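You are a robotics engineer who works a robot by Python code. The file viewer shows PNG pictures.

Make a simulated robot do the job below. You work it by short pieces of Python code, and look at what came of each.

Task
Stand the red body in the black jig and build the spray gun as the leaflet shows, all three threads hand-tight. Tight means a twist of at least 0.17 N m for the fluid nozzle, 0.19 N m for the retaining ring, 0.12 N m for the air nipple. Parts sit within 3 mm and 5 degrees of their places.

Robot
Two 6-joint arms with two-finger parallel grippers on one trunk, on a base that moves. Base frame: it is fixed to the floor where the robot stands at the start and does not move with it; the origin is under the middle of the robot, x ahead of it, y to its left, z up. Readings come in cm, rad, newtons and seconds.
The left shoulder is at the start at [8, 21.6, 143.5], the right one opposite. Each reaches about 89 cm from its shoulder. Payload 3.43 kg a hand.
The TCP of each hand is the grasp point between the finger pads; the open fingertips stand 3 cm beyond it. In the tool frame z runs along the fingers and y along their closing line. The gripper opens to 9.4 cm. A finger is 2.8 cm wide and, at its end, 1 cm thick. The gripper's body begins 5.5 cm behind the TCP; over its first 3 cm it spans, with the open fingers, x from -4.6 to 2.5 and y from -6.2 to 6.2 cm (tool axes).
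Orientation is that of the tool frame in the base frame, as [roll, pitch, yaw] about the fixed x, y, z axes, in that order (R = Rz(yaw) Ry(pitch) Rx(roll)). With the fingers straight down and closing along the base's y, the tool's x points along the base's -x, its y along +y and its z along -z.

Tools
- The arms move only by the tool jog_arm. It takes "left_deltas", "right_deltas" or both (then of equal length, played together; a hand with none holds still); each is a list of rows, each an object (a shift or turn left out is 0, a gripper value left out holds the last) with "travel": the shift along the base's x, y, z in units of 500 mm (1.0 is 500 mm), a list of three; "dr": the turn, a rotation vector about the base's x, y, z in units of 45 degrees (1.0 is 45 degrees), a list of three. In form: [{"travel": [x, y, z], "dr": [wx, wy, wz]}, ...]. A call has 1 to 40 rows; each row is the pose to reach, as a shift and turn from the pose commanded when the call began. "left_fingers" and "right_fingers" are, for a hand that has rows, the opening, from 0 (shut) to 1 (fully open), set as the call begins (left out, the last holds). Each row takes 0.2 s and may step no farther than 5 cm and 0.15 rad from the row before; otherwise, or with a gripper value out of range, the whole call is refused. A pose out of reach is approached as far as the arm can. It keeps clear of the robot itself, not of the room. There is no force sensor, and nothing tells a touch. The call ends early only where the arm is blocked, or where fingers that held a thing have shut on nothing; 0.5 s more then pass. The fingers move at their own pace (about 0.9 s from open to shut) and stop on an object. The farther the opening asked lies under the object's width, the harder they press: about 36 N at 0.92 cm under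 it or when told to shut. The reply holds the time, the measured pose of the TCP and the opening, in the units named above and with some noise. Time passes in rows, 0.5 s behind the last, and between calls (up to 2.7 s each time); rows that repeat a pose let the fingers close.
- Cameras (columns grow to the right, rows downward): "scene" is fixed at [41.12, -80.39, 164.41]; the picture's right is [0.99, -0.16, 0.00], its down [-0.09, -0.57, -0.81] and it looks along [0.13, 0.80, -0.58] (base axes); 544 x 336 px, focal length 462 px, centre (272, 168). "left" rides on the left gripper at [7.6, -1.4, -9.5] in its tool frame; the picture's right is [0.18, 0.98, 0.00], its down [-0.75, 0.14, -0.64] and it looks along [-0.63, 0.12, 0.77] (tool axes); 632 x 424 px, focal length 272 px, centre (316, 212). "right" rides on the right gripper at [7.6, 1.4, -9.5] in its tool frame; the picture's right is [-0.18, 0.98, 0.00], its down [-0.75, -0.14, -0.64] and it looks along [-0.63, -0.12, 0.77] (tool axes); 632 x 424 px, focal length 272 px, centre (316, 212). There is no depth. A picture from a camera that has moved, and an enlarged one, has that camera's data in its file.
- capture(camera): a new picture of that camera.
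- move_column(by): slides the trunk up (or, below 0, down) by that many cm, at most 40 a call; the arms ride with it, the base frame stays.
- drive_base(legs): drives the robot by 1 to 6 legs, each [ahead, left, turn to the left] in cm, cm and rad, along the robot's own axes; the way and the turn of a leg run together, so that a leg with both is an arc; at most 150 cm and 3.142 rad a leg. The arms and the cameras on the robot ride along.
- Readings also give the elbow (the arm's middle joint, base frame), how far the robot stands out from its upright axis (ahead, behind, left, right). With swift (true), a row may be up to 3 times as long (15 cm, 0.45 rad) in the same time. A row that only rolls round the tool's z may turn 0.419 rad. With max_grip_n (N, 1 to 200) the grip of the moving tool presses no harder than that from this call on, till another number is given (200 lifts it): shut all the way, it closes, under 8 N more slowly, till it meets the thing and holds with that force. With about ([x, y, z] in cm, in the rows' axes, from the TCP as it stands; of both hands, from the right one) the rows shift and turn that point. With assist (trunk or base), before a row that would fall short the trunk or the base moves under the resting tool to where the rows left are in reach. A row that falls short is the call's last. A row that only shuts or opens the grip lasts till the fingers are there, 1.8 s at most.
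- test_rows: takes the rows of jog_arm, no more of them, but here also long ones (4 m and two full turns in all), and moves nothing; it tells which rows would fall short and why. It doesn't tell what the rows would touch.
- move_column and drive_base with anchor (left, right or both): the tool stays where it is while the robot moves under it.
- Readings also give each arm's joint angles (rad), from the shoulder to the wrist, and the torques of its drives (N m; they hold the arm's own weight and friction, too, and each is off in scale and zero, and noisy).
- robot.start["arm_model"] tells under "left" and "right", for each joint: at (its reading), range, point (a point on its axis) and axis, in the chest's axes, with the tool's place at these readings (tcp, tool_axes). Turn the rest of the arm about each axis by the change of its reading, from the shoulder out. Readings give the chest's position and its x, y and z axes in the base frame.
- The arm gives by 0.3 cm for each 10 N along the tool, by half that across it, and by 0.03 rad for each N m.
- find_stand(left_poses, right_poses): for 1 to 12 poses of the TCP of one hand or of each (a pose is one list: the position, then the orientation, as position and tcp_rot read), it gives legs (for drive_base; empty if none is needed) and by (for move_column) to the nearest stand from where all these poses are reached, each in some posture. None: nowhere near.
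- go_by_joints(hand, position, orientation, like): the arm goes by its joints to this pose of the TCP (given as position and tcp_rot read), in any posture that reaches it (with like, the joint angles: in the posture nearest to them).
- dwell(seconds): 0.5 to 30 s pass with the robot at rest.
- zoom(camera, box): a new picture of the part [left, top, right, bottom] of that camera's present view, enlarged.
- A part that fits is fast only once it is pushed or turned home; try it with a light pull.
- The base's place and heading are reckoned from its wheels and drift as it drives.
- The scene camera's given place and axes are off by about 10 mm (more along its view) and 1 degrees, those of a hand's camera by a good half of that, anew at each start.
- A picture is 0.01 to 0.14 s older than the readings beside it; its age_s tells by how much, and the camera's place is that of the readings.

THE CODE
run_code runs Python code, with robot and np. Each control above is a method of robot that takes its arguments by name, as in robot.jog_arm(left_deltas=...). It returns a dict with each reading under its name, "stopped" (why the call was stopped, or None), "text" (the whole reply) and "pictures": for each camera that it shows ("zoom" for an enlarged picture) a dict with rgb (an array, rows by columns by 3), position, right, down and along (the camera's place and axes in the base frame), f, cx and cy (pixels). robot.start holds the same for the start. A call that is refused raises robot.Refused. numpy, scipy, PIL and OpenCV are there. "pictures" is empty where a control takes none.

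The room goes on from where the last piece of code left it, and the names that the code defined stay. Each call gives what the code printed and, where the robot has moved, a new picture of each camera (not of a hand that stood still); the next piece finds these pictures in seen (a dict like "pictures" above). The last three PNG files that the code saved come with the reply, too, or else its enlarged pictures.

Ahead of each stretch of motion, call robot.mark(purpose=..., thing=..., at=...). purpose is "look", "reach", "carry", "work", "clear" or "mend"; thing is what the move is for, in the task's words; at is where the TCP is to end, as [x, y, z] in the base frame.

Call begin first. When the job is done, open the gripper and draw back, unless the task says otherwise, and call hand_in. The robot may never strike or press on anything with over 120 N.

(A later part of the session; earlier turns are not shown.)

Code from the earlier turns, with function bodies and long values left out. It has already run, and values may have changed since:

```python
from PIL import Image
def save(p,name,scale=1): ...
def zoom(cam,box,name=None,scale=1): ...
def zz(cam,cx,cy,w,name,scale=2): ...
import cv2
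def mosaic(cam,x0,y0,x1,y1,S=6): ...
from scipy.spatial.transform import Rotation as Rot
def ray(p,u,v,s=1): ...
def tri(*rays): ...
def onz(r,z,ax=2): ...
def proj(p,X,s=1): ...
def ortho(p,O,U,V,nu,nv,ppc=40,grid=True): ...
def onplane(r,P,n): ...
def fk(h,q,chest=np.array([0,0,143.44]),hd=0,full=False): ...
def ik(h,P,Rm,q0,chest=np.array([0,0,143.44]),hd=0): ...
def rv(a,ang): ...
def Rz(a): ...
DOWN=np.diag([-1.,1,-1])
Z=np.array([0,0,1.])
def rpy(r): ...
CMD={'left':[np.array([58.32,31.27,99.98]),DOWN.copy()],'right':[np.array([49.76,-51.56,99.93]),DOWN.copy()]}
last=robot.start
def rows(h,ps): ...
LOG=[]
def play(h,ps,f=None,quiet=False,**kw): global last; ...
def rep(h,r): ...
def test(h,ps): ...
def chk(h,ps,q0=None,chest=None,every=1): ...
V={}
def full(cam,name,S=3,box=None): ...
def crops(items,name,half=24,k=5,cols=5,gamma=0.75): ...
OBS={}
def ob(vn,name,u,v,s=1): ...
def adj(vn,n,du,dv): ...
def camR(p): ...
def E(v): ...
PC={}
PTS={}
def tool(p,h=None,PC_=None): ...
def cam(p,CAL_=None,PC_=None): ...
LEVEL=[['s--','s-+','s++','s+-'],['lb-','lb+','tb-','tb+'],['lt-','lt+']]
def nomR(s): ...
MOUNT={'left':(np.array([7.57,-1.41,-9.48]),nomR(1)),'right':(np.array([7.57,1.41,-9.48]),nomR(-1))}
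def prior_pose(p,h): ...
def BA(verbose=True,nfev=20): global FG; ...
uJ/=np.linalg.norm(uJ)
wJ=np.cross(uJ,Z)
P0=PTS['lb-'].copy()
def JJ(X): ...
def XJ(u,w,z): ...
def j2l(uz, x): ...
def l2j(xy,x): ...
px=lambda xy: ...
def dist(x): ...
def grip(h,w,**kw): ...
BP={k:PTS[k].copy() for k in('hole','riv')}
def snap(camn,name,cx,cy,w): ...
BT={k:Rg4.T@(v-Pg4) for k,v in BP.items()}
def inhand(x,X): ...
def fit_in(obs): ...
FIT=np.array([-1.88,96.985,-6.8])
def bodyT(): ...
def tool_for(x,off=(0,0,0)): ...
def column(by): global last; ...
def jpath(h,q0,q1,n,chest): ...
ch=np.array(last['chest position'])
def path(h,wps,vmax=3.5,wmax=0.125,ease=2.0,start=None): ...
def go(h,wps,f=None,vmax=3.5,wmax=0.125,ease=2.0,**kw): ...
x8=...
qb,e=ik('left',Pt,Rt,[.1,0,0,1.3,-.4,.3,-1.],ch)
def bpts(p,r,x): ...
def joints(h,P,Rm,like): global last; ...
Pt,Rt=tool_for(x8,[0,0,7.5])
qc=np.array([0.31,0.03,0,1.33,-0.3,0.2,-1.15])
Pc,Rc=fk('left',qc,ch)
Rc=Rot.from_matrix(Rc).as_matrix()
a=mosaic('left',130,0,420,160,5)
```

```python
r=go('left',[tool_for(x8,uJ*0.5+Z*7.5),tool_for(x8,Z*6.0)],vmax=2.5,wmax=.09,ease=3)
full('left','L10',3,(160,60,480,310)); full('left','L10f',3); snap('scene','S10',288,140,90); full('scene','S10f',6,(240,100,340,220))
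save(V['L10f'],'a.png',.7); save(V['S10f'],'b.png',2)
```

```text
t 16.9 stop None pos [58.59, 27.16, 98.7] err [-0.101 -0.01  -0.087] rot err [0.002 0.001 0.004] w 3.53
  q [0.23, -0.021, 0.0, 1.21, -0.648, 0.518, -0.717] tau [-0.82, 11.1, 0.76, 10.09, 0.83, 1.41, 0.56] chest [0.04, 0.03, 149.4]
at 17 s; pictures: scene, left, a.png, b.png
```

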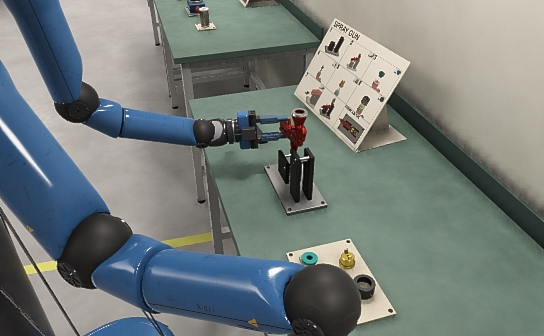

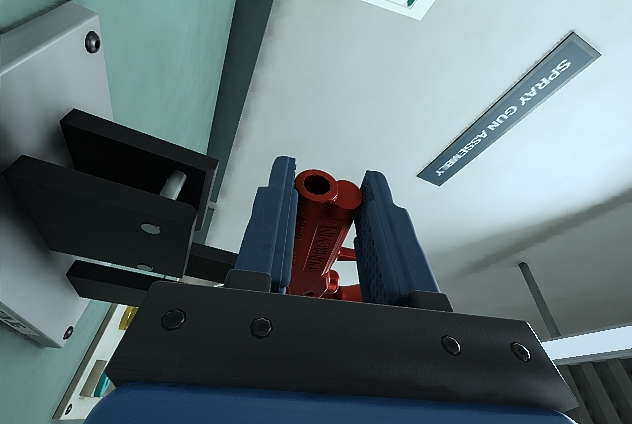

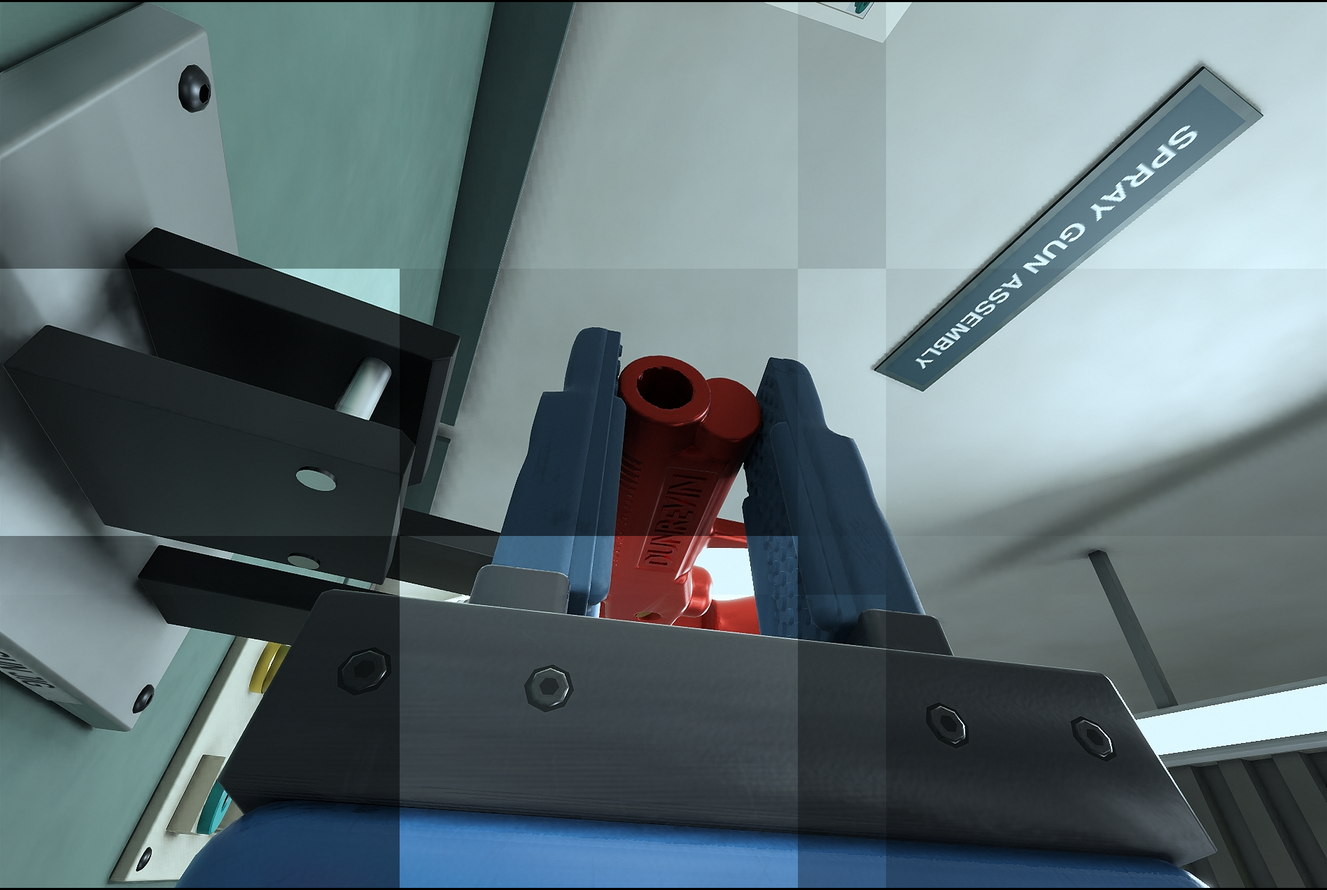

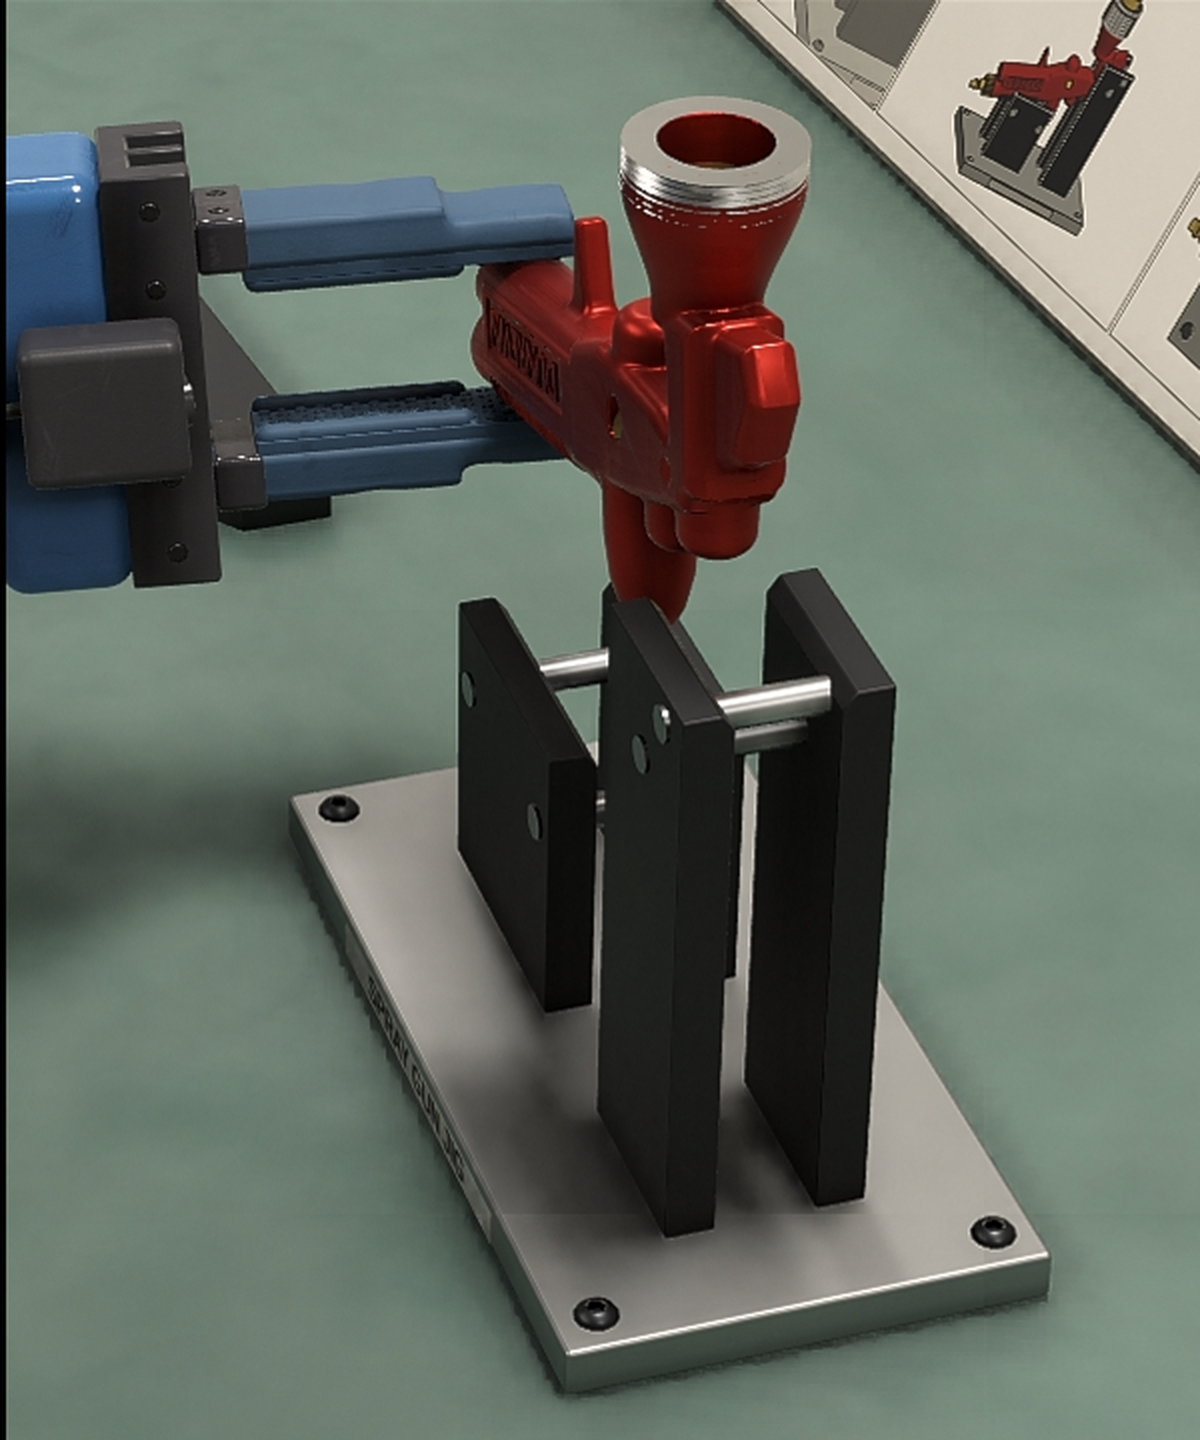

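```python
for n,u,v in [('s++',205,92),('pinD',315,479),('pinC',302,562),('lb+',5,365),('lb-',105,524),('tb+',137,579),('tb-',167,624),('s--',148,700),('lt+',403,474),('lt-',383,583)]: ob('L10f',n,u,v,.7)
c=cam('L10f')
for (v,n) in OBS:
    if v=='L10f': print(n,proj(c,PTS[n])[0]-OBS[v,n])
crops([(v,*OBS[v,n],n) for v,n in OBS if v=='L10f']+[('L10',u,v,n) for n,u,v in [('A',430,630),('B',476,637),('C',474,487),('D',544,497),('port',470,374)]],'a.png',gamma=.6)
sd=BA()
def setjig():
    global uJ,wJ,P0
    uJ=PTS['s-+']-PTS['s--']+PTS['s++']-PTS['s+-']; uJ[2]=0; uJ/=np.linalg.norm(uJ); wJ=np.cross(uJ,Z); P0=PTS['lb-'].copy(); print('jig',P0,uJ,JJ(np.mean([PTS[k] for k in LEVEL[0]],0)))
setjig(); print(PC)
c=cam('S10f')
for n,u,v,xy in [('barrel',716,139,(62.95,42.35)),('fin',767,406,(58.55,38.55)),('boss',717,525,(54,42.05)),('tail',650,555,(52,46.3)),('hook',591,219,(57.65,50.6))]:
    uz=l2j(xy,FIT)[0]; print(n,uz+[0,6],JJ(onplane(ray(c,u,v,2),XJ(uz[0],0,0),uJ)))
P,Rm=tool(V['L10f']); print('port',JJ(P+Rm@inhand(x8,BT['port'])),l2j(BP['port'][:2],FIT))
```

```text
s++ [1.707 6.745]
pinD [2.191 5.891]
pinC [1.458 3.202]
lb+ [-2.465  2.264]
lb- [0.046 3.101]
tb+ [ 1.156 -1.818]
tb- [ 0.626 -0.039]
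s-- [3.129 1.173]
lt+ [-0.673  4.225]
lt- [-2.16  4.96]
J0 labB(2.2,-0.8) rms 0.66
L1  rms 0.57
L10f tb+(0.2,-2.6) lt-(-1.2,2.1) rms 0.87
L2 labA(-3.2,0.3) rms 1.28
LB  rms 0.52
LJ  rms 0.43
F L1 -1 1 [ 0.6 -1.8];
cost 41.37071100022752 FG [1.356 0.074 2.97 ]
left [ 0.488 -0.632  0.151] [ 0.504 -0.128 -0.02 ] sd [0.027 0.025 0.036] [0.085 0.071 0.064]
right [-0. -0.  0.] [-0.  0.  0.] sd [0.5 0.5 0.5] [0.458 0.458 0.458]
scene [-0.29   1.431 -1.064] [-0.472 -0.192  0.225] sd [0.323 0.352 0.438] [0.128 0.138 0.133]
jig [59.458 17.915 86.242] [-0.138  0.99   0.   ] [-0.624  2.264 86.456]
{('left', 0.0): array([ 0.034, -0.002, -0.013, -0.001, -0.001, -0.001]), ('left', 1.9): array([ 0.022,  0.045, -0.009,  0.001,  0.   , -0.   ]), ('left', 4.2): array([-0.027, -0.022,  0.025, -0.   ,  0.   ,  0.   ]), ('left', 16.9): array([-0.028, -0.022, -0.002, -0.   , -0.001,  0.   ])}
barrel [ -2.695 110.081] [ -2.695   2.372 109.652]
fin [ -6.99  106.162] [ -6.99    2.007 106.05 ]
boss [ -4.053 101.23 ] [ -4.053   2.169 101.425]
tail [-0.07  98.741] [-0.07   2.18  98.191]
hook [  4.869 103.842] [  4.869   2.42  103.687]
port [ 9.636  2.207 97.899] [[ 9.655 91.925]]
at 17 s; pictures: a.png
```

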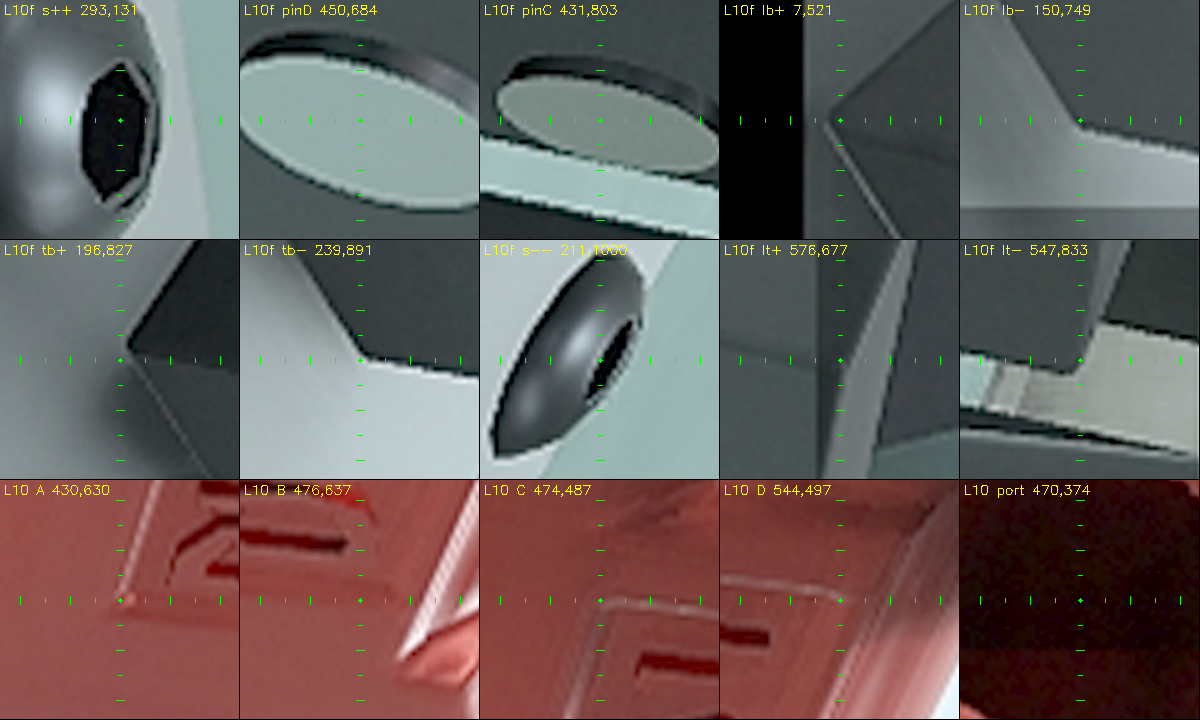

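```python
for a in [('s++',-1,3),('pinD',1,2.5),('pinC',1.5,.5),('lb+',-3,0),('lb-',0,1.5),('tb+',1,-2.5),('s--',2,0),('lt+',0,3),('lt-',-1,3)]: adj('L10f',*a)
Pf,Rf=CMD['left'][0]-6*Z,CMD['left'][1]
piv=XJ(0,2.24,95); Rc=rv(uJ,-1.1)@Rz(0.6)
Pf=piv+Rc@(Pf-piv)+0.03*wJ; Rf=Rc@Rf
for xx,yy,zz_ in [(-1.4,-2.8,3),(-1.55,-3.1,1),(-1.55,-3.4,-1),(-1.4,-3.4,3),(-1.55,-3.7,1),(-4.6,-1.5,-5.5),(2.5,-6.2,-5.5),(-2.5,-6.2,-5.5)]: print(JJ(Pf+Rf@[xx,yy,zz_]))
r=go('left',[(Pf+5.0*Z+.1*uJ,Rf),(Pf+1.8*Z+.1*uJ,Rf)],vmax=1.0)
full('left','L11f',3); full('scene','S11f',6,(240,100,340,220))
save(V['L11f'],'a.png',.7); save(V['S11f'],'b.png',1.6)
```

```text
[ 6.593  3.148 90.589]
[ 6.779  1.163 90.215]
[ 7.107 -0.79  89.803]
[ 6.437  3.151 90.01 ]
[ 6.623  1.167 89.636]
[ 5.638 -5.846 92.135]
[11.112 -4.311 85.796]
[ 6.393 -5.371 87.065]
t 18.6 stop None pos [58.85, 27.37, 94.6] err [0.194 0.122 0.047] rot err [0.001 0.001 0.002] w 3.53
  q [0.23, 0.072, 0.0, 0.932, -0.475, 0.684, -0.916] tau [-1.35, 11.92, 0.76, 9.02, 0.81, 1.61, 0.52] chest [0.03, 0.03, 149.4]
at 19 s; pictures: scene, left, a.png, b.png
```

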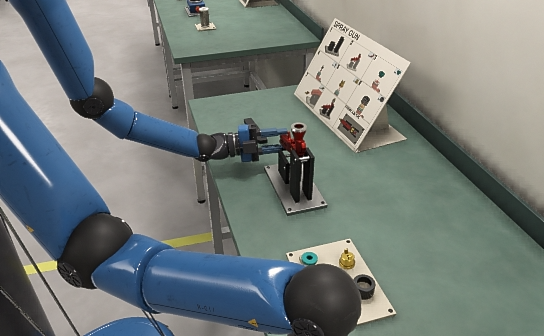

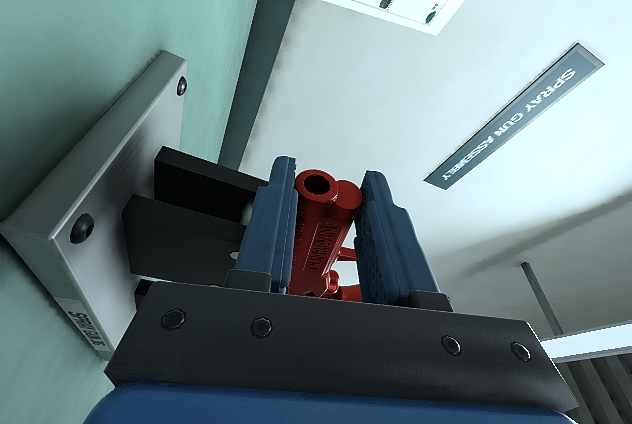

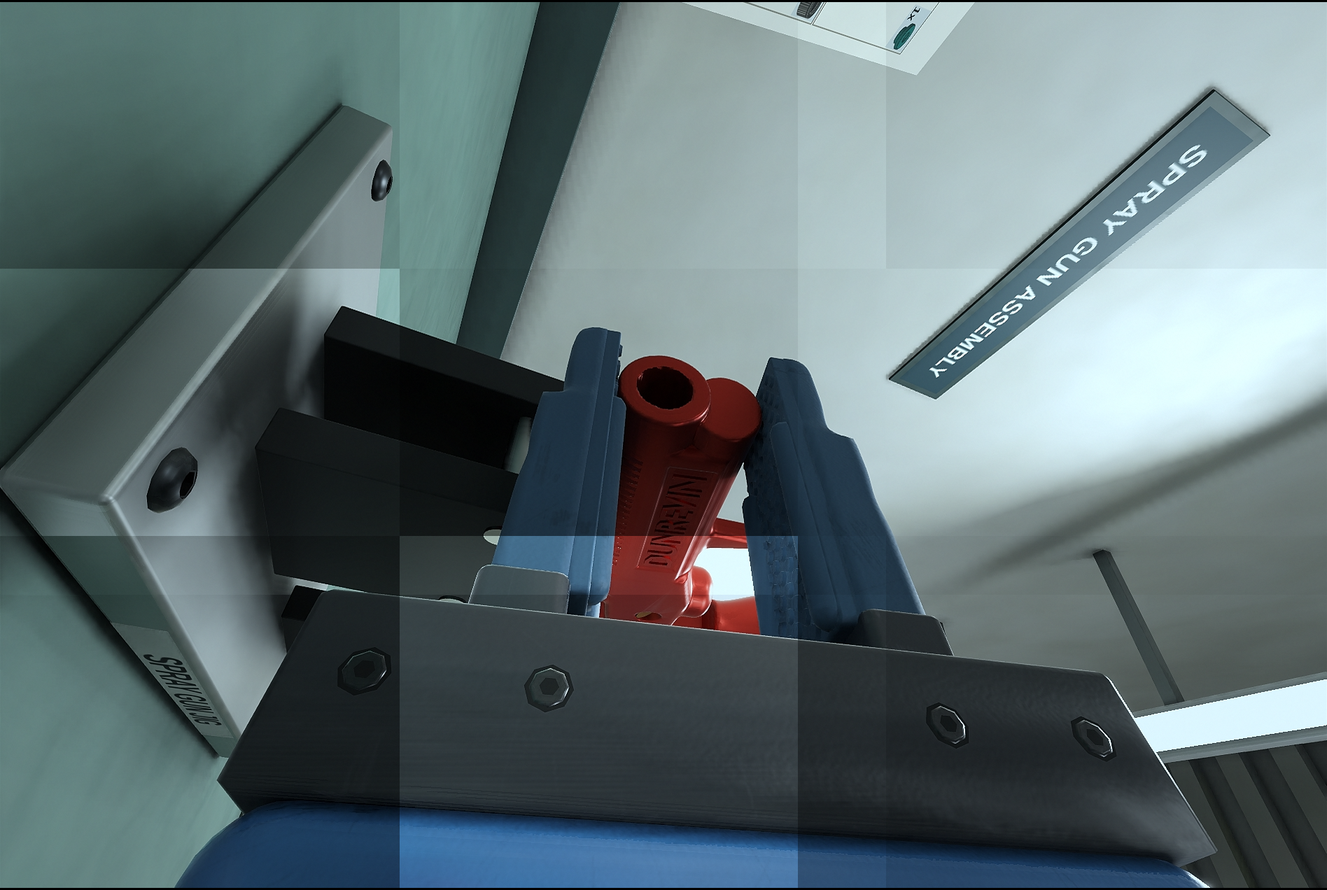

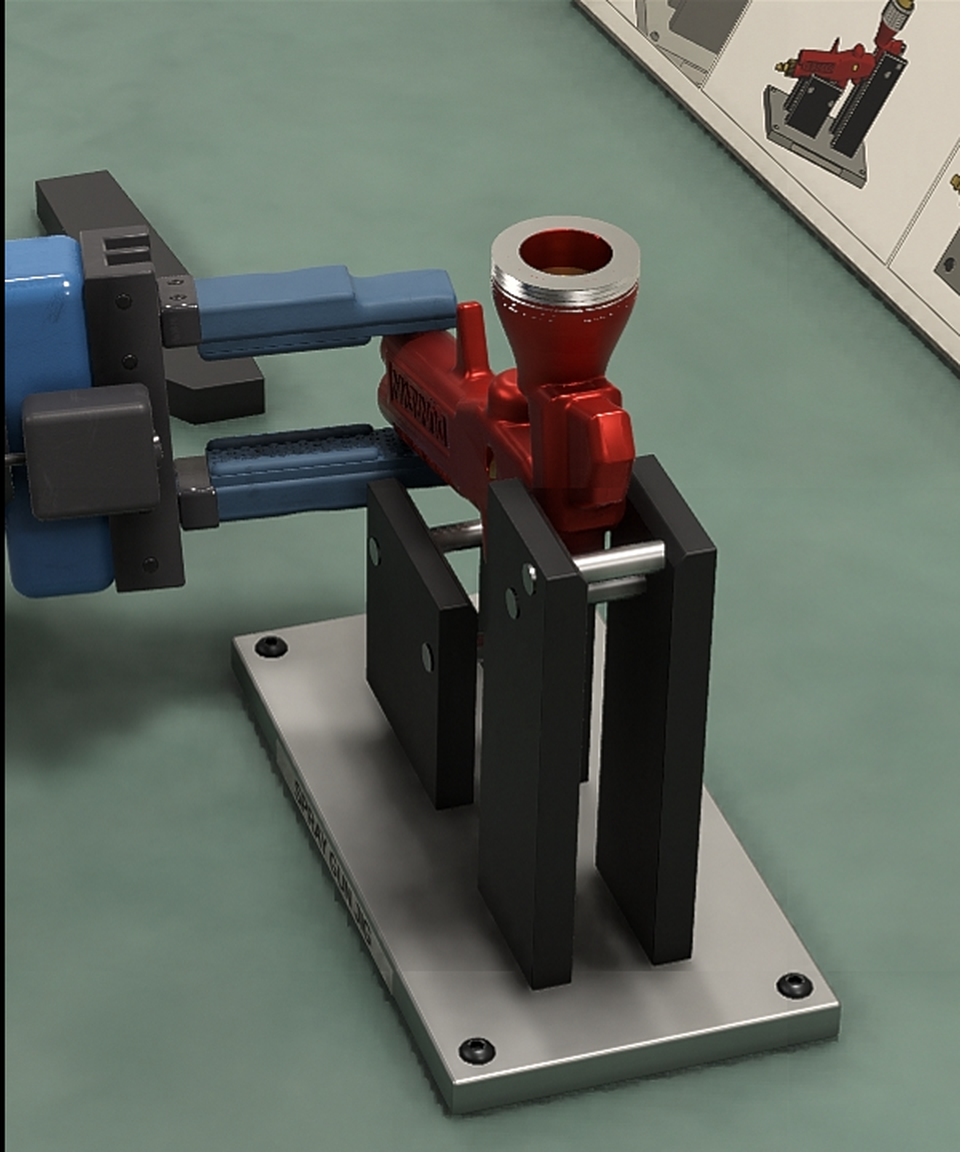

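```python
for n,u,v in [('s++',388.5,182),('s-+',187,484),('lb+',255.5,450),('lb-',274,574),('tb+',281,616)]: ob('L11f',n,u,v,.7)
for vn,pp in [('L11f',[(278,408),(324,334),(342,307)]),('L10f',[(48,325),(125,256),(156,228)])]:
    for n,(u,v) in zip(['l2','l3','l4'],pp): ob(vn,n,u,v,.7)
for n,a in [('l2',(970,339)),('l3',(983,444)),('l4',(990,487))]: ob('LJ',n,*a)
LEVEL[1]+=['l2','l3','l4']
crops([(v,*OBS[v,n],n) for v,n in OBS if v=='L11f' or n in('l2','l3','l4')],'a.png',gamma=.6)
sd=BA(); setjig()
for vn in ['L10f','L11f']:
    p=V[vn]; P,Rm=tool(p); Rm2=camR(p)@MOUNT['left'][1].T
    print(vn,'BA',P-p['cmd']['left'][0],'read',p['read']['left_position']-p['cmd']['left'][0],'cam',p['position']-Rm2@MOUNT['left'][0]-p['cmd']['left'][0],'port',JJ(P+Rm@inhand(x8,BT['port'])))
c=cam('S11f')
for n,u,v,xy in [('barrel',566,252,(62.95,42.35)),('hook',469,304,(57.65,50.6))]:
    uz=l2j(xy,FIT)[0]; print(n,uz+[0,1.8],JJ(onplane(ray(c,u,v,1.6),XJ(uz[0],0,0),uJ)))
```

```text
J0 labB(2.3,-0.8) rms 0.61
L1  rms 0.61
L10f  rms 0.52
L11f s++(0.1,1.6) lb+(-1.3,-1.9) rms 0.93
L2 riv(1.5,-0.5) labA(-3.1,0.3) rms 1.27
LB  rms 0.54
LJ  rms 0.37
F L1 -1 1 [ 0.5 -1.9];
cost 51.27245309195146 FG [1.353 0.067 2.963]
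left [ 0.486 -0.63   0.178] [ 0.423 -0.12  -0.058] sd [0.024 0.022 0.033] [0.075 0.063 0.057]
right [-0. -0. -0.] [ 0.  0. -0.] sd [0.5 0.5 0.5] [0.458 0.458 0.458]
scene [-0.313  1.562 -1.049] [-0.493 -0.159  0.118] sd [0.314 0.312 0.424] [0.124 0.134 0.13 ]
jig [59.493 17.95  86.26 ] [-0.139  0.99   0.   ] [-0.618  2.276 86.48 ]
L10f BA [ 0.007  0.051 -0.022] read [-0.101 -0.01  -0.087] cam [ 0.07   0.103 -0.   ] port [ 9.646  2.227 97.903]
L11f BA [0.128 0.077 0.051] read [0.194 0.122 0.047] cam [0.198 0.161 0.062] port [ 9.748  2.338 93.771]
barrel [ -2.695 105.881] [ -2.695   2.284 105.651]
hook [ 4.869 99.642] [ 4.869  2.364 99.67 ]
at 19 s; pictures: a.png
```

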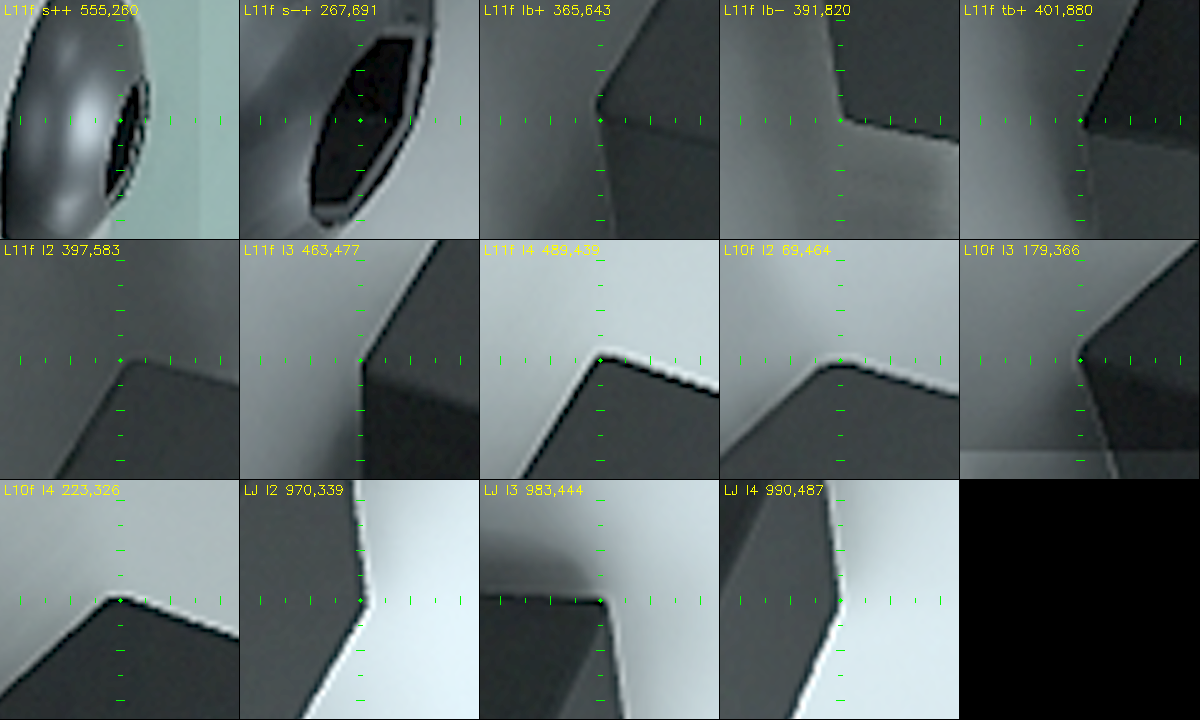

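```python
Pc,Rc=CMD['left']
r=go('left',[(Pc-0.05*wJ-1.2*Z,Rc,0.7),(Pc-0.07*uJ-0.05*wJ-1.88*Z,Rc,0.3)],ease=1)
full('left','L12f',3); full('scene','S12f',6,(240,100,340,220))
save(V['L12f'],'a.png',.7); save(V['S12f'],'b.png',1.6)
```

```text
t 20.1 stop None pos [58.72, 27.2, 92.7] err [0.104 0.029 0.027] rot err [-0.001  0.003  0.004] w 3.53
  q [0.223, 0.122, 0.0, 0.789, -0.419, 0.766, -0.984] tau [-1.34, 12.46, 1.03, 8.35, 0.71, 1.67, 0.5] chest [0.05, 0.03, 149.4]
at 20 s; pictures: scene, left, a.png, b.png
```

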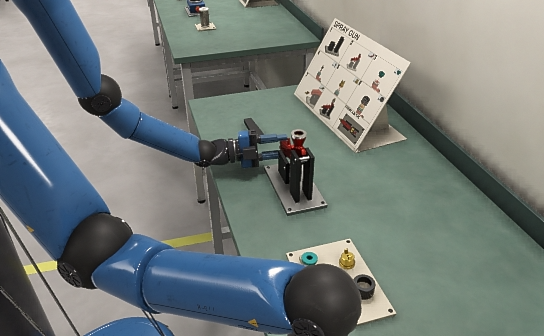

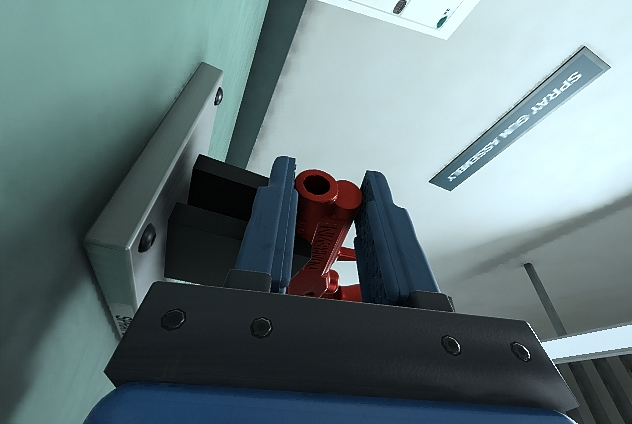

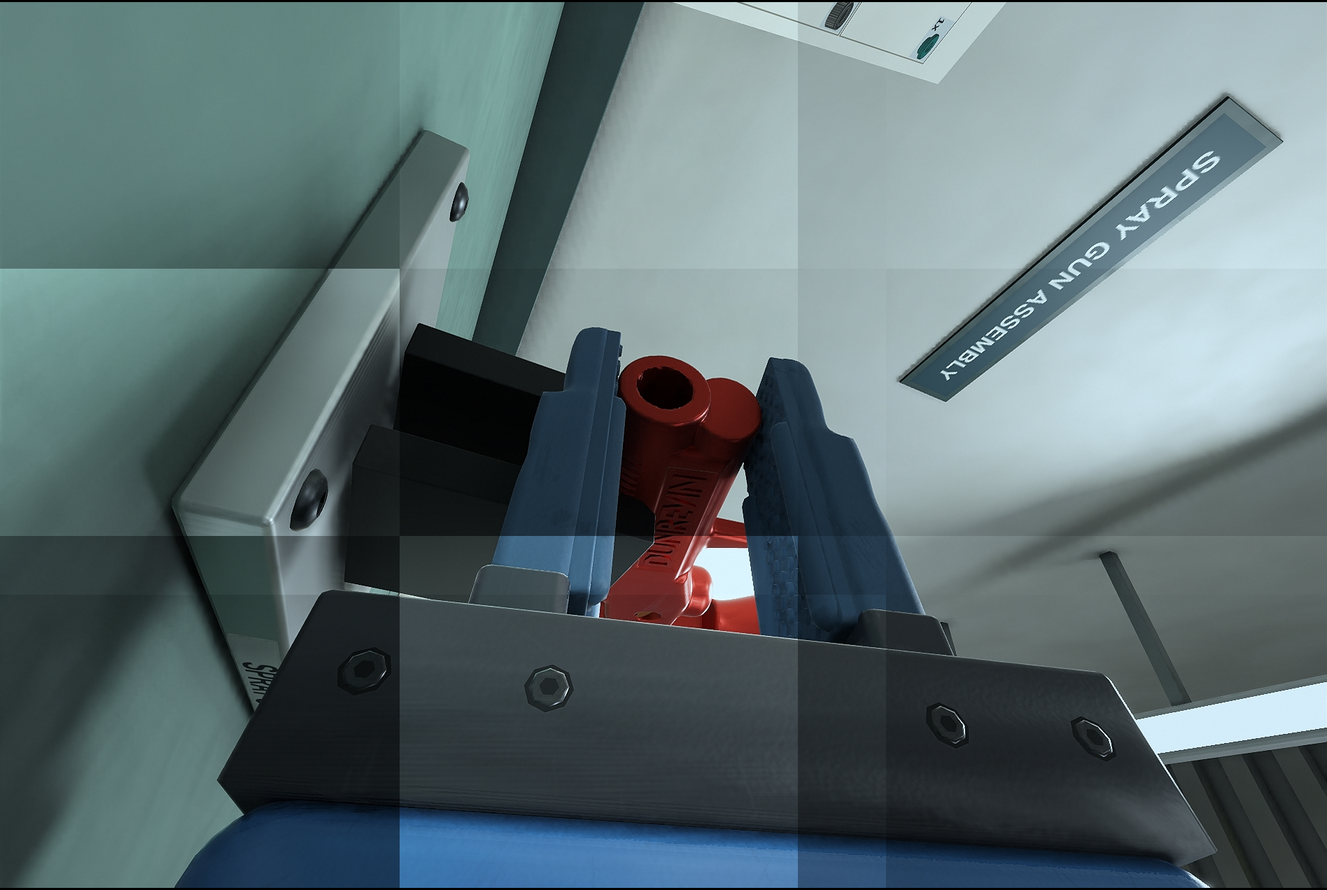

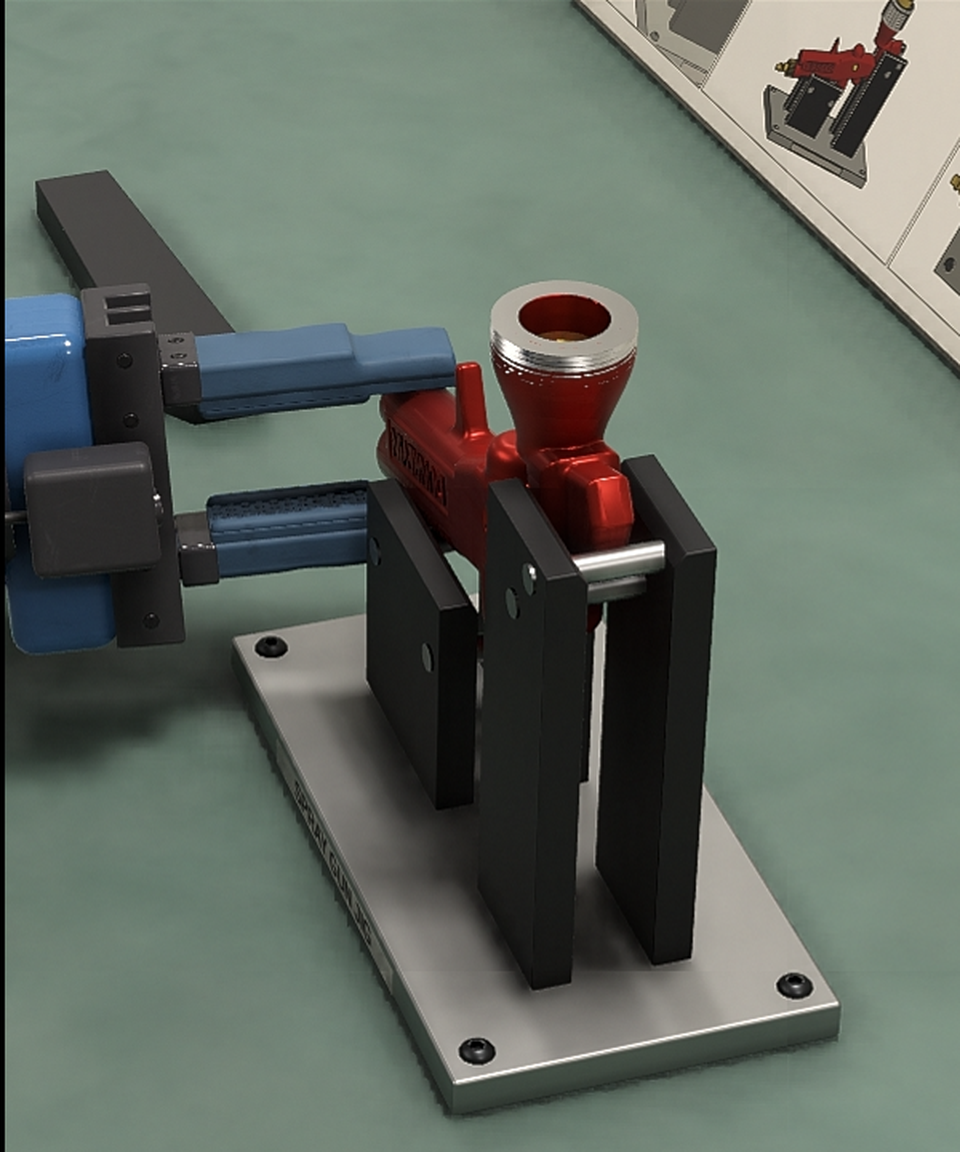

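```python
Pc,Rc=CMD['left']
robot.mark(purpose='work',thing='red body',at=(Pc-0.22*Z).tolist())
snap('scene','Sa',292,155,90)
r=go('left',[(Pc-0.22*Z,Rc,0.12)],ease=0)
snap('scene','Sb',292,155,90); full('left','L13',3,(160,60,480,310))
def shift(a,b,box):
    x0,y0,x1,y1=box; A=cv2.cvtColor(V[a]['rgb'],cv2.COLOR_RGB2GRAY).astype(np.float32); B=cv2.cvtColor(V[b]['rgb'],cv2.COLOR_RGB2GRAY).astype(np.float32)
    m=30; m=min(m,x0,y0,A.shape[1]-x1,A.shape[0]-y1)
    res=cv2.matchTemplate(B[y0-m:y1+m,x0-m:x1+m],A[y0:y1,x0:x1],cv2.TM_CCOEFF_NORMED); _,mx,_,(i,j)=cv2.minMaxLoc(res)
    i=np.clip(i,1,2*m-1); j=np.clip(j,1,2*m-1); sp=lambda a,b,c:(a-c)/(2*(a-2*b+c))
    return np.array([i-m+sp(*res[j,i-1:i+2]),j-m+sp(*res[j-1:j+2,i]),mx])
print('head',shift('Sa','Sb',(262,8,366,90)),'hook',shift('Sa','Sb',(240,55,268,100)),'grip',shift('Sa','Sb',(10,15,200,90)))
Image.fromarray(np.vstack([V['Sa']['rgb'],V['Sb']['rgb']])).save('a.png')
```

```text
t 20.7 stop None pos [58.74, 27.2, 92.68] err [0.124 0.029 0.227] rot err [-0.002 -0.001  0.005] w 3.53
  q [0.223, 0.129, 0.0, 0.775, -0.415, 0.777, -0.988] tau [-0.48, 10.56, 0.48, 6.13, 0.59, 0.99, 0.4] chest [-0.0, 0.0, 149.41]
head [-1.166 -0.164  0.989] hook [-1.024  0.371  0.992] grip [-0.646  1.023  0.994]
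at 21 s; pictures: scene, a.png
```

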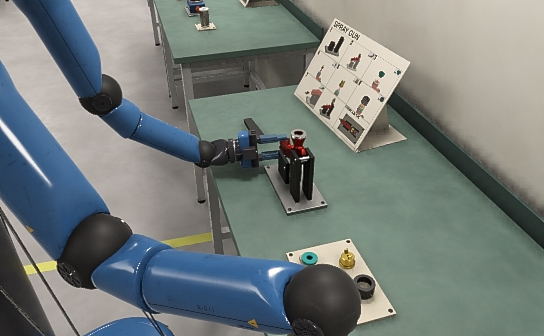

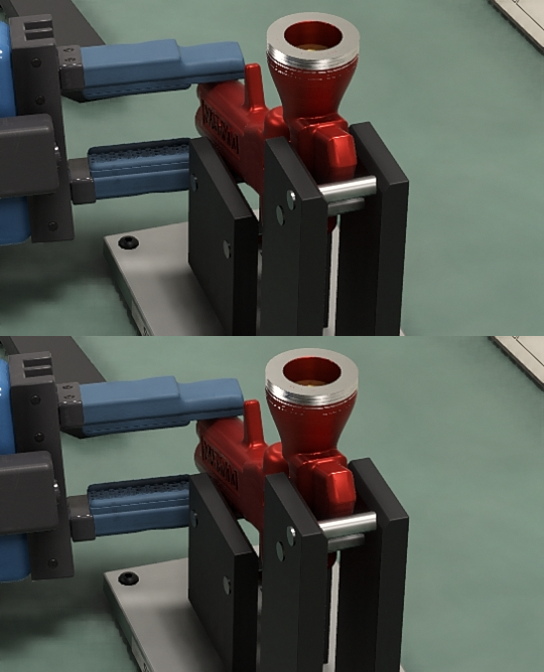

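```python
Pc,Rc=CMD['left']
def frame(z,x):
    z=np.array(z,float); z/=np.linalg.norm(z); x=np.array(x,float); x=x-(x@z)*z; x/=np.linalg.norm(x); return np.array([x,np.cross(z,x),z]).T
Rw=frame(Rz(-8)@[1,0,0],[0,1,0.12]); Pw=np.array([48.5,25.5,104.0])
P1=Pc+0.2*Z
ps1=path('left',[(P1+1.0*uJ-3.2*wJ-0.1*Z,Rc,1.2),(P1+1.6*uJ-6.0*wJ+0.8*Z,Rc,2)],start=(P1,Rc))
ps2=path('left',[(Pw,Rw)],start=ps1[-1])
chk('left',ps1+ps2); test('left',ps1+ps2)
t,Rm=MOUNT['left']; Rcam=Rw@Rm
print(proj(dict(position=Pw+Rw@t,right=Rcam[:,0],down=Rcam[:,1],along=Rcam[:,2],f=272,cx=316,cy=212),[XJ(-2.7,2.27,104),XJ(-2.7,2.27,110),XJ(9.6,2.27,92)]))
robot.mark(purpose='clear',thing='red body',at=Pw.tolist())
r=play('left',[(P1,Rc)],f=4.5)
snap('scene','Sc',292,155,90); full('left','L14',3,(160,60,480,310))
print('head',shift('Sa','Sc',(262,8,366,90)),'hook',shift('Sa','Sc',(240,55,268,100)))
save(V['L14'],'a.png')
```

```text
0 [58.356 27.214 92.645] [ 0.23  0.12  0.    0.78 -0.43  0.78 -0.98] 0.0 elb [ 15.8  23.4 113.9] wr [37.9 28.6 91.4]
1 [57.65  27.33  92.624] [ 0.24  0.1   0.    0.81 -0.44  0.77 -0.97] 0.0 elb [ 15.   23.3 113.7] wr [37.2 28.7 91.4]
2 [56.606 27.503 92.592] [ 0.25  0.07  0.    0.85 -0.47  0.77 -0.95] 0.0 elb [ 13.9  23.1 113.5] wr [36.2 28.9 91.3]
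3 [55.414 27.667 92.673] [ 0.27  0.03  0.    0.9  -0.49  0.77 -0.92] 0.0 elb [ 12.5  22.8 113.3] wr [35.  29.  91.4]
4 [53.983 27.808 92.983] [ 0.29 -0.02  0.    0.97 -0.53  0.76 -0.89] 0.0 elb [ 10.8  22.4 113.1] wr [33.6 29.2 91.7]
5 [52.87  27.891 93.321] [ 0.3  -0.06  0.    1.03 -0.56  0.75 -0.86] 0.0 elb [  9.4  22.  113. ] wr [32.5 29.2 92.1]
6 [52.452 27.921 93.453] [ 0.31 -0.07  0.    1.05 -0.57  0.74 -0.85] 0.0 elb [  8.9  21.9 113. ] wr [32.  29.3 92.2]
7 [52.198 27.765 94.131] [ 0.31 -0.1   0.    1.11 -0.6   0.72 -0.84] 0.0 elb [  8.1  21.6 113. ] wr [31.8 29.2 92.9]
8 [51.509 27.343 95.971] [ 0.31 -0.16  0.    1.24 -0.69  0.66 -0.81] 0.0 elb [  6.   20.9 113.1] wr [31.1 29.1 95. ]
9 [50.476 26.711 98.726] [ 0.32 -0.23  0.    1.42 -0.84  0.59 -0.74] 0.0 elb [  3.4  20.1 113.3] wr [30.1 28.9 98. ]
10 [ 49.444  26.078 101.482] [ 0.32 -0.3   0.    1.58 -1.01  0.54 -0.66] 0.0 elb [  1.2  19.3 113.7] wr [ 29.1  28.6 101.1]
11 [ 48.754  25.656 103.322] [ 0.32 -0.34  0.    1.68 -1.13  0.51 -0.59] 0.0 elb [ -0.1  18.9 114. ] wr [ 28.4  28.4 103.2]
12 [ 48.5  25.5 104. ] [ 0.32 -0.35  0.    1.72 -1.18  0.5  -0.56] 0.0 elb [ -0.5  18.7 114.1] wr [ 28.2  28.4 104. ]
every row is in reach
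[[311.156 177.176]
 [367.504 180.242]
 [138.854  43.91 ]]
t 21.7 stop None pos [58.67, 27.23, 92.71] err [0.054 0.059 0.057] rot err [-0.002 -0.001  0.005] w 4.52
  q [0.225, 0.126, 0.0, 0.78, -0.417, 0.775, -0.986] tau [-0.73, 10.02, 0.79, 6.26, 0.17, 0.72, 0.25] chest [0.03, -0.05, 149.54]
head [-2.292  3.989  0.978] hook [-1.925  0.67   0.874]
at 22 s; pictures: scene, left, a.png
```

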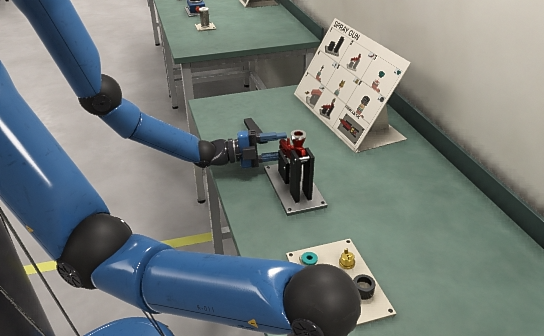

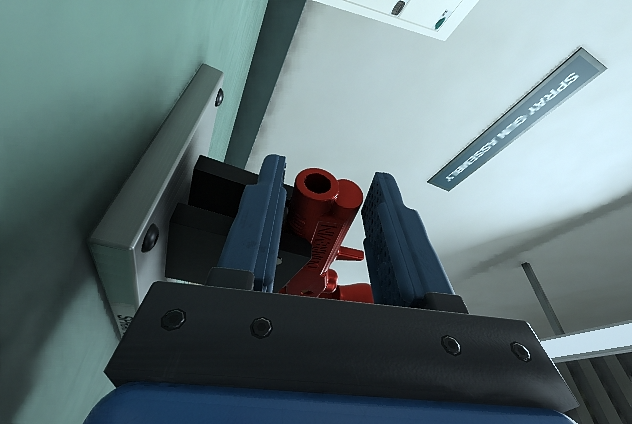

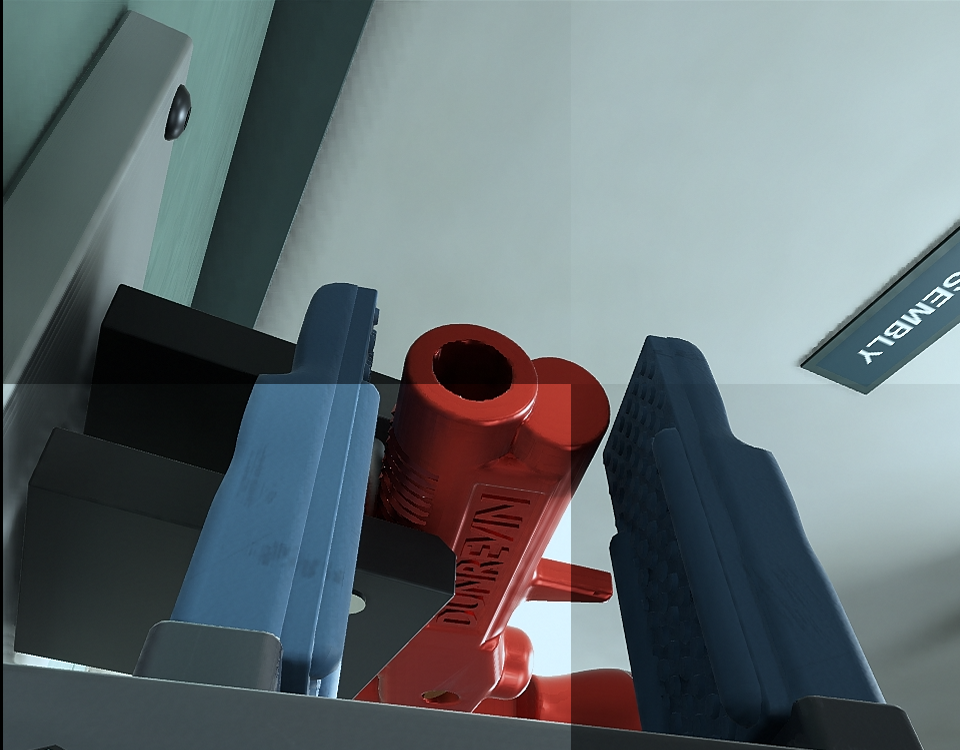

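```python
c=cam('T'); ZT=85.2
def vert(c,bot,top,zb,s):
    B=onz(ray(c,*bot,s),zb); n=B-c['position']; n[2]=0
    return B,onplane(ray(c,*top,s),B,n)
print('tray',vert(c,(1113,802),(1116,781),ZT,1.6)); zt=85.8
print('baffle ped',vert(c,(237,375),(237,342),zt,1.6),vert(c,(384,341),(385,306),zt,1.6))
print('nozzle ped',vert(c,(357,565),(359,489),zt,1.6),vert(c,(461,541),(467,464),zt,1.6),vert(c,(314,481),(319,407),zt,1.6))
for n,a,z in [('baffle',(284,246),87.6),('nozzle',(395,400),89.6),('cap',(651,229),88.2),('ring',(809,485),88.4),('nipple',(518,604),90.3),('t-+',(104,213),86.05),('t++',(655,87),86.05),('t+-',(1062,748),86.05)]: print(n,onz(ray(c,*a,1.6),z))
for n,a,b,z in [('baffle',(206,246),(363,246),87.6),('nozzle',(344,400),(447,400),89.6),('cap',(587,229),(716,229),88.2),('capfl',(567,290),(725,290),86.4),('ring',(699,490),(920,490),88.4),('nipple',(459,668),(561,668),88.3)]: print(n,np.linalg.norm(onz(ray(c,*a,1.6),z)-onz(ray(c,*b,1.6),z)))
Image.fromarray((255*(V['R1']['rgb'][200:900,500:]/255.)**.7).astype(np.uint8)).save('a.png')
print(last['right_position'],CMD['right'][0])
```

```text
tray (array([ 73.935, -26.073,  85.2  ]), array([ 73.899, -26.051,  85.878]))
baffle ped (array([ 58.258, -12.378,  85.8  ]), array([ 58.218, -12.368,  86.897])) (array([ 61.803, -11.92 ,  85.8  ]), array([ 61.761, -11.906,  86.962]))
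nozzle ped (array([ 59.695, -18.062,  85.8  ]), array([ 59.607, -18.035,  88.283])) (array([ 62.096, -17.785,  85.8  ]), array([ 62.056, -17.771,  88.324])) (array([ 59.296, -15.647,  85.8  ]), array([ 59.287, -15.644,  88.239]))
baffle [ 59.735 -10.323  87.6  ]
nozzle [ 60.611 -16.858  89.6  ]
cap [ 67.974 -11.687  88.2  ]
ring [ 69.122 -19.552  88.4  ]
nipple [ 61.599 -23.069  90.3  ]
t-+ [56.16  -7.225 86.05 ]
t++ [70.184 -5.277 86.05 ]
t+- [ 73.019 -25.212  86.05 ]
baffle 3.6001439723157476
nozzle 2.215504548143049
cap 2.944750566001783
capfl 3.6386383519736127
ring 4.72687838097362
nipple 2.0994807720128956
[49.86, -51.54, 105.99] [ 49.76 -51.56 105.93]
at 22 s; pictures: a.png
```

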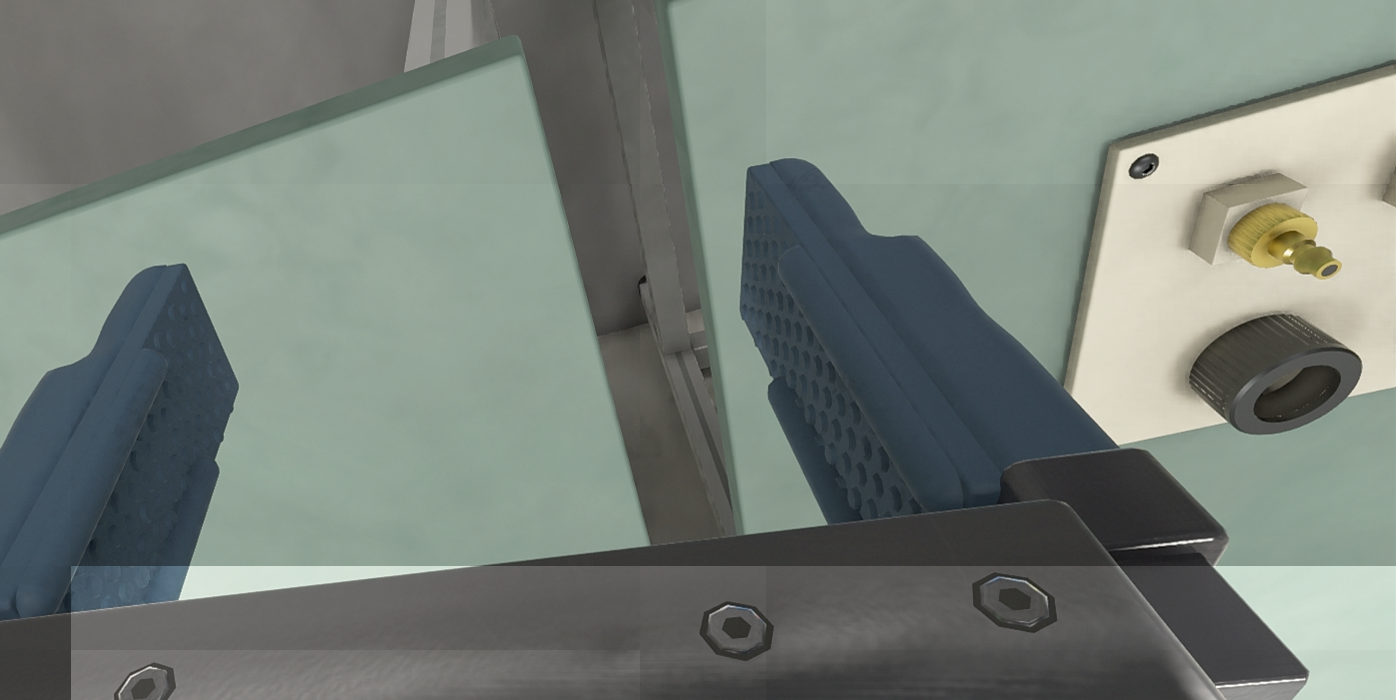

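```python
def play2(pl,pr,fl=None,fr=None,**kw):
    global last
    n=max(len(pl),len(pr)); pl=pl+[pl[-1]]*(n-len(pl)); pr=pr+[pr[-1]]*(n-len(pr))
    a={'left_deltas':rows('left',pl),'right_deltas':rows('right',pr)}
    if fl is not None: a['left_fingers']=min(1,fl/9.42)
    if fr is not None: a['right_fingers']=min(1,fr/9.42)
    r=robot.jog_arm(**a,**kw); last=r
    for h,ps in(('left',pl),('right',pr)):
        CMD[h]=[ps[-1][0].copy(),ps[-1][1].copy()]; rep(h,r); LOG.append((h,CMD[h],{k:v for k,v in r.items() if k!='pictures'}))
    return r
full('left','L14f',3)
ch2=np.array([0,0,138.5])
for P_,y in [([59.7,-10.3,90],80),([68,-11.7,89.8],80),([69.1,-19.5,89.8],80),(XJ(-2.7,2.27,107),80),(XJ(-2.7,2.27,114),80),([61,-5,110],80)]: print(ik('right',np.array(P_),Rz(y)@DOWN,last['right_joint angles'],ch2))
print(ik('left',Pw,Rw,[0.32,-0.35,0,1.72,-1.18,.5,-.56],ch2))
pl=path('left',[(P1+1.0*uJ-3.2*wJ-0.1*Z,Rc,1.2),(P1+1.6*uJ-6.0*wJ+0.8*Z,Rc,2),(Pw,Rw,2.5)])
pr=path('right',[([59.7,-11.5,106],Rz(60)@DOWN)],vmax=4)
r=play2(pl,pr,fr=6.0)
full('right','R2'); full('left','L15f'); full('scene','S15',6,(240,100,400,336))
Image.fromarray(V['R2']['rgb'][:900]).save('a.png'); save(V['L15f'],'b.png',.7); save(V['S15'],'c.png')
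```

```text
(array([-0.214,  0.513,  0.   ,  1.227,  0.   , -1.741, -1.182]), np.float64(1.4077939191798666e-09))
(array([-0.163,  0.849,  0.   ,  0.614,  0.   , -1.464, -1.233]), np.float64(1.8467043545381427e-11))
(array([-0.034,  0.873,  0.   ,  0.567, -0.   , -1.441, -1.363]), np.float64(7.433097883496663e-12))
(array([-0.601,  1.087,  0.   ,  0.68 ,  0.   , -1.767, -0.795]), np.float64(1.829854406448265e-10))
(array([-0.601,  1.149,  0.   ,  0.773,  0.   , -1.922, -0.795]), np.float64(7.900347991069682e-11))
(array([-0.303,  0.781,  0.   ,  1.293,  0.   , -2.007, -1.094]), np.float64(5.058817529473698))
(array([ 0.324, -0.398,  0.   ,  2.095, -1.818,  0.479,  0.156]), np.float64(1.2846812260760377e-13))
t 25.3 stop None pos [48.42, 25.61, 104.18] err [-0.08  0.11  0.18] rot err [-0.    -0.004  0.   ] w 4.52
  q [0.33, -0.354, 0.0, 1.719, -1.185, 0.51, -0.553] tau [-1.03, 3.84, 0.69, 7.82, 0.56, 0.23, 0.13] chest [0.02, -0.04, 149.54]
t 25.3 stop None pos [59.75, -11.52, 106.14] err [ 0.05 -0.02  0.14] rot err [-0.001  0.002  0.002] w 6.02
  q [-0.192, 0.529, 0.0, 1.365, -0.002, -1.894, -0.857] tau [-1.64, 16.07, -2.43, 5.58, 0.05, 0.24, -0.37] chest [0.02, -0.04, 149.54]
at 25 s; pictures: scene, right, left, a.png, b.png, c.png
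```

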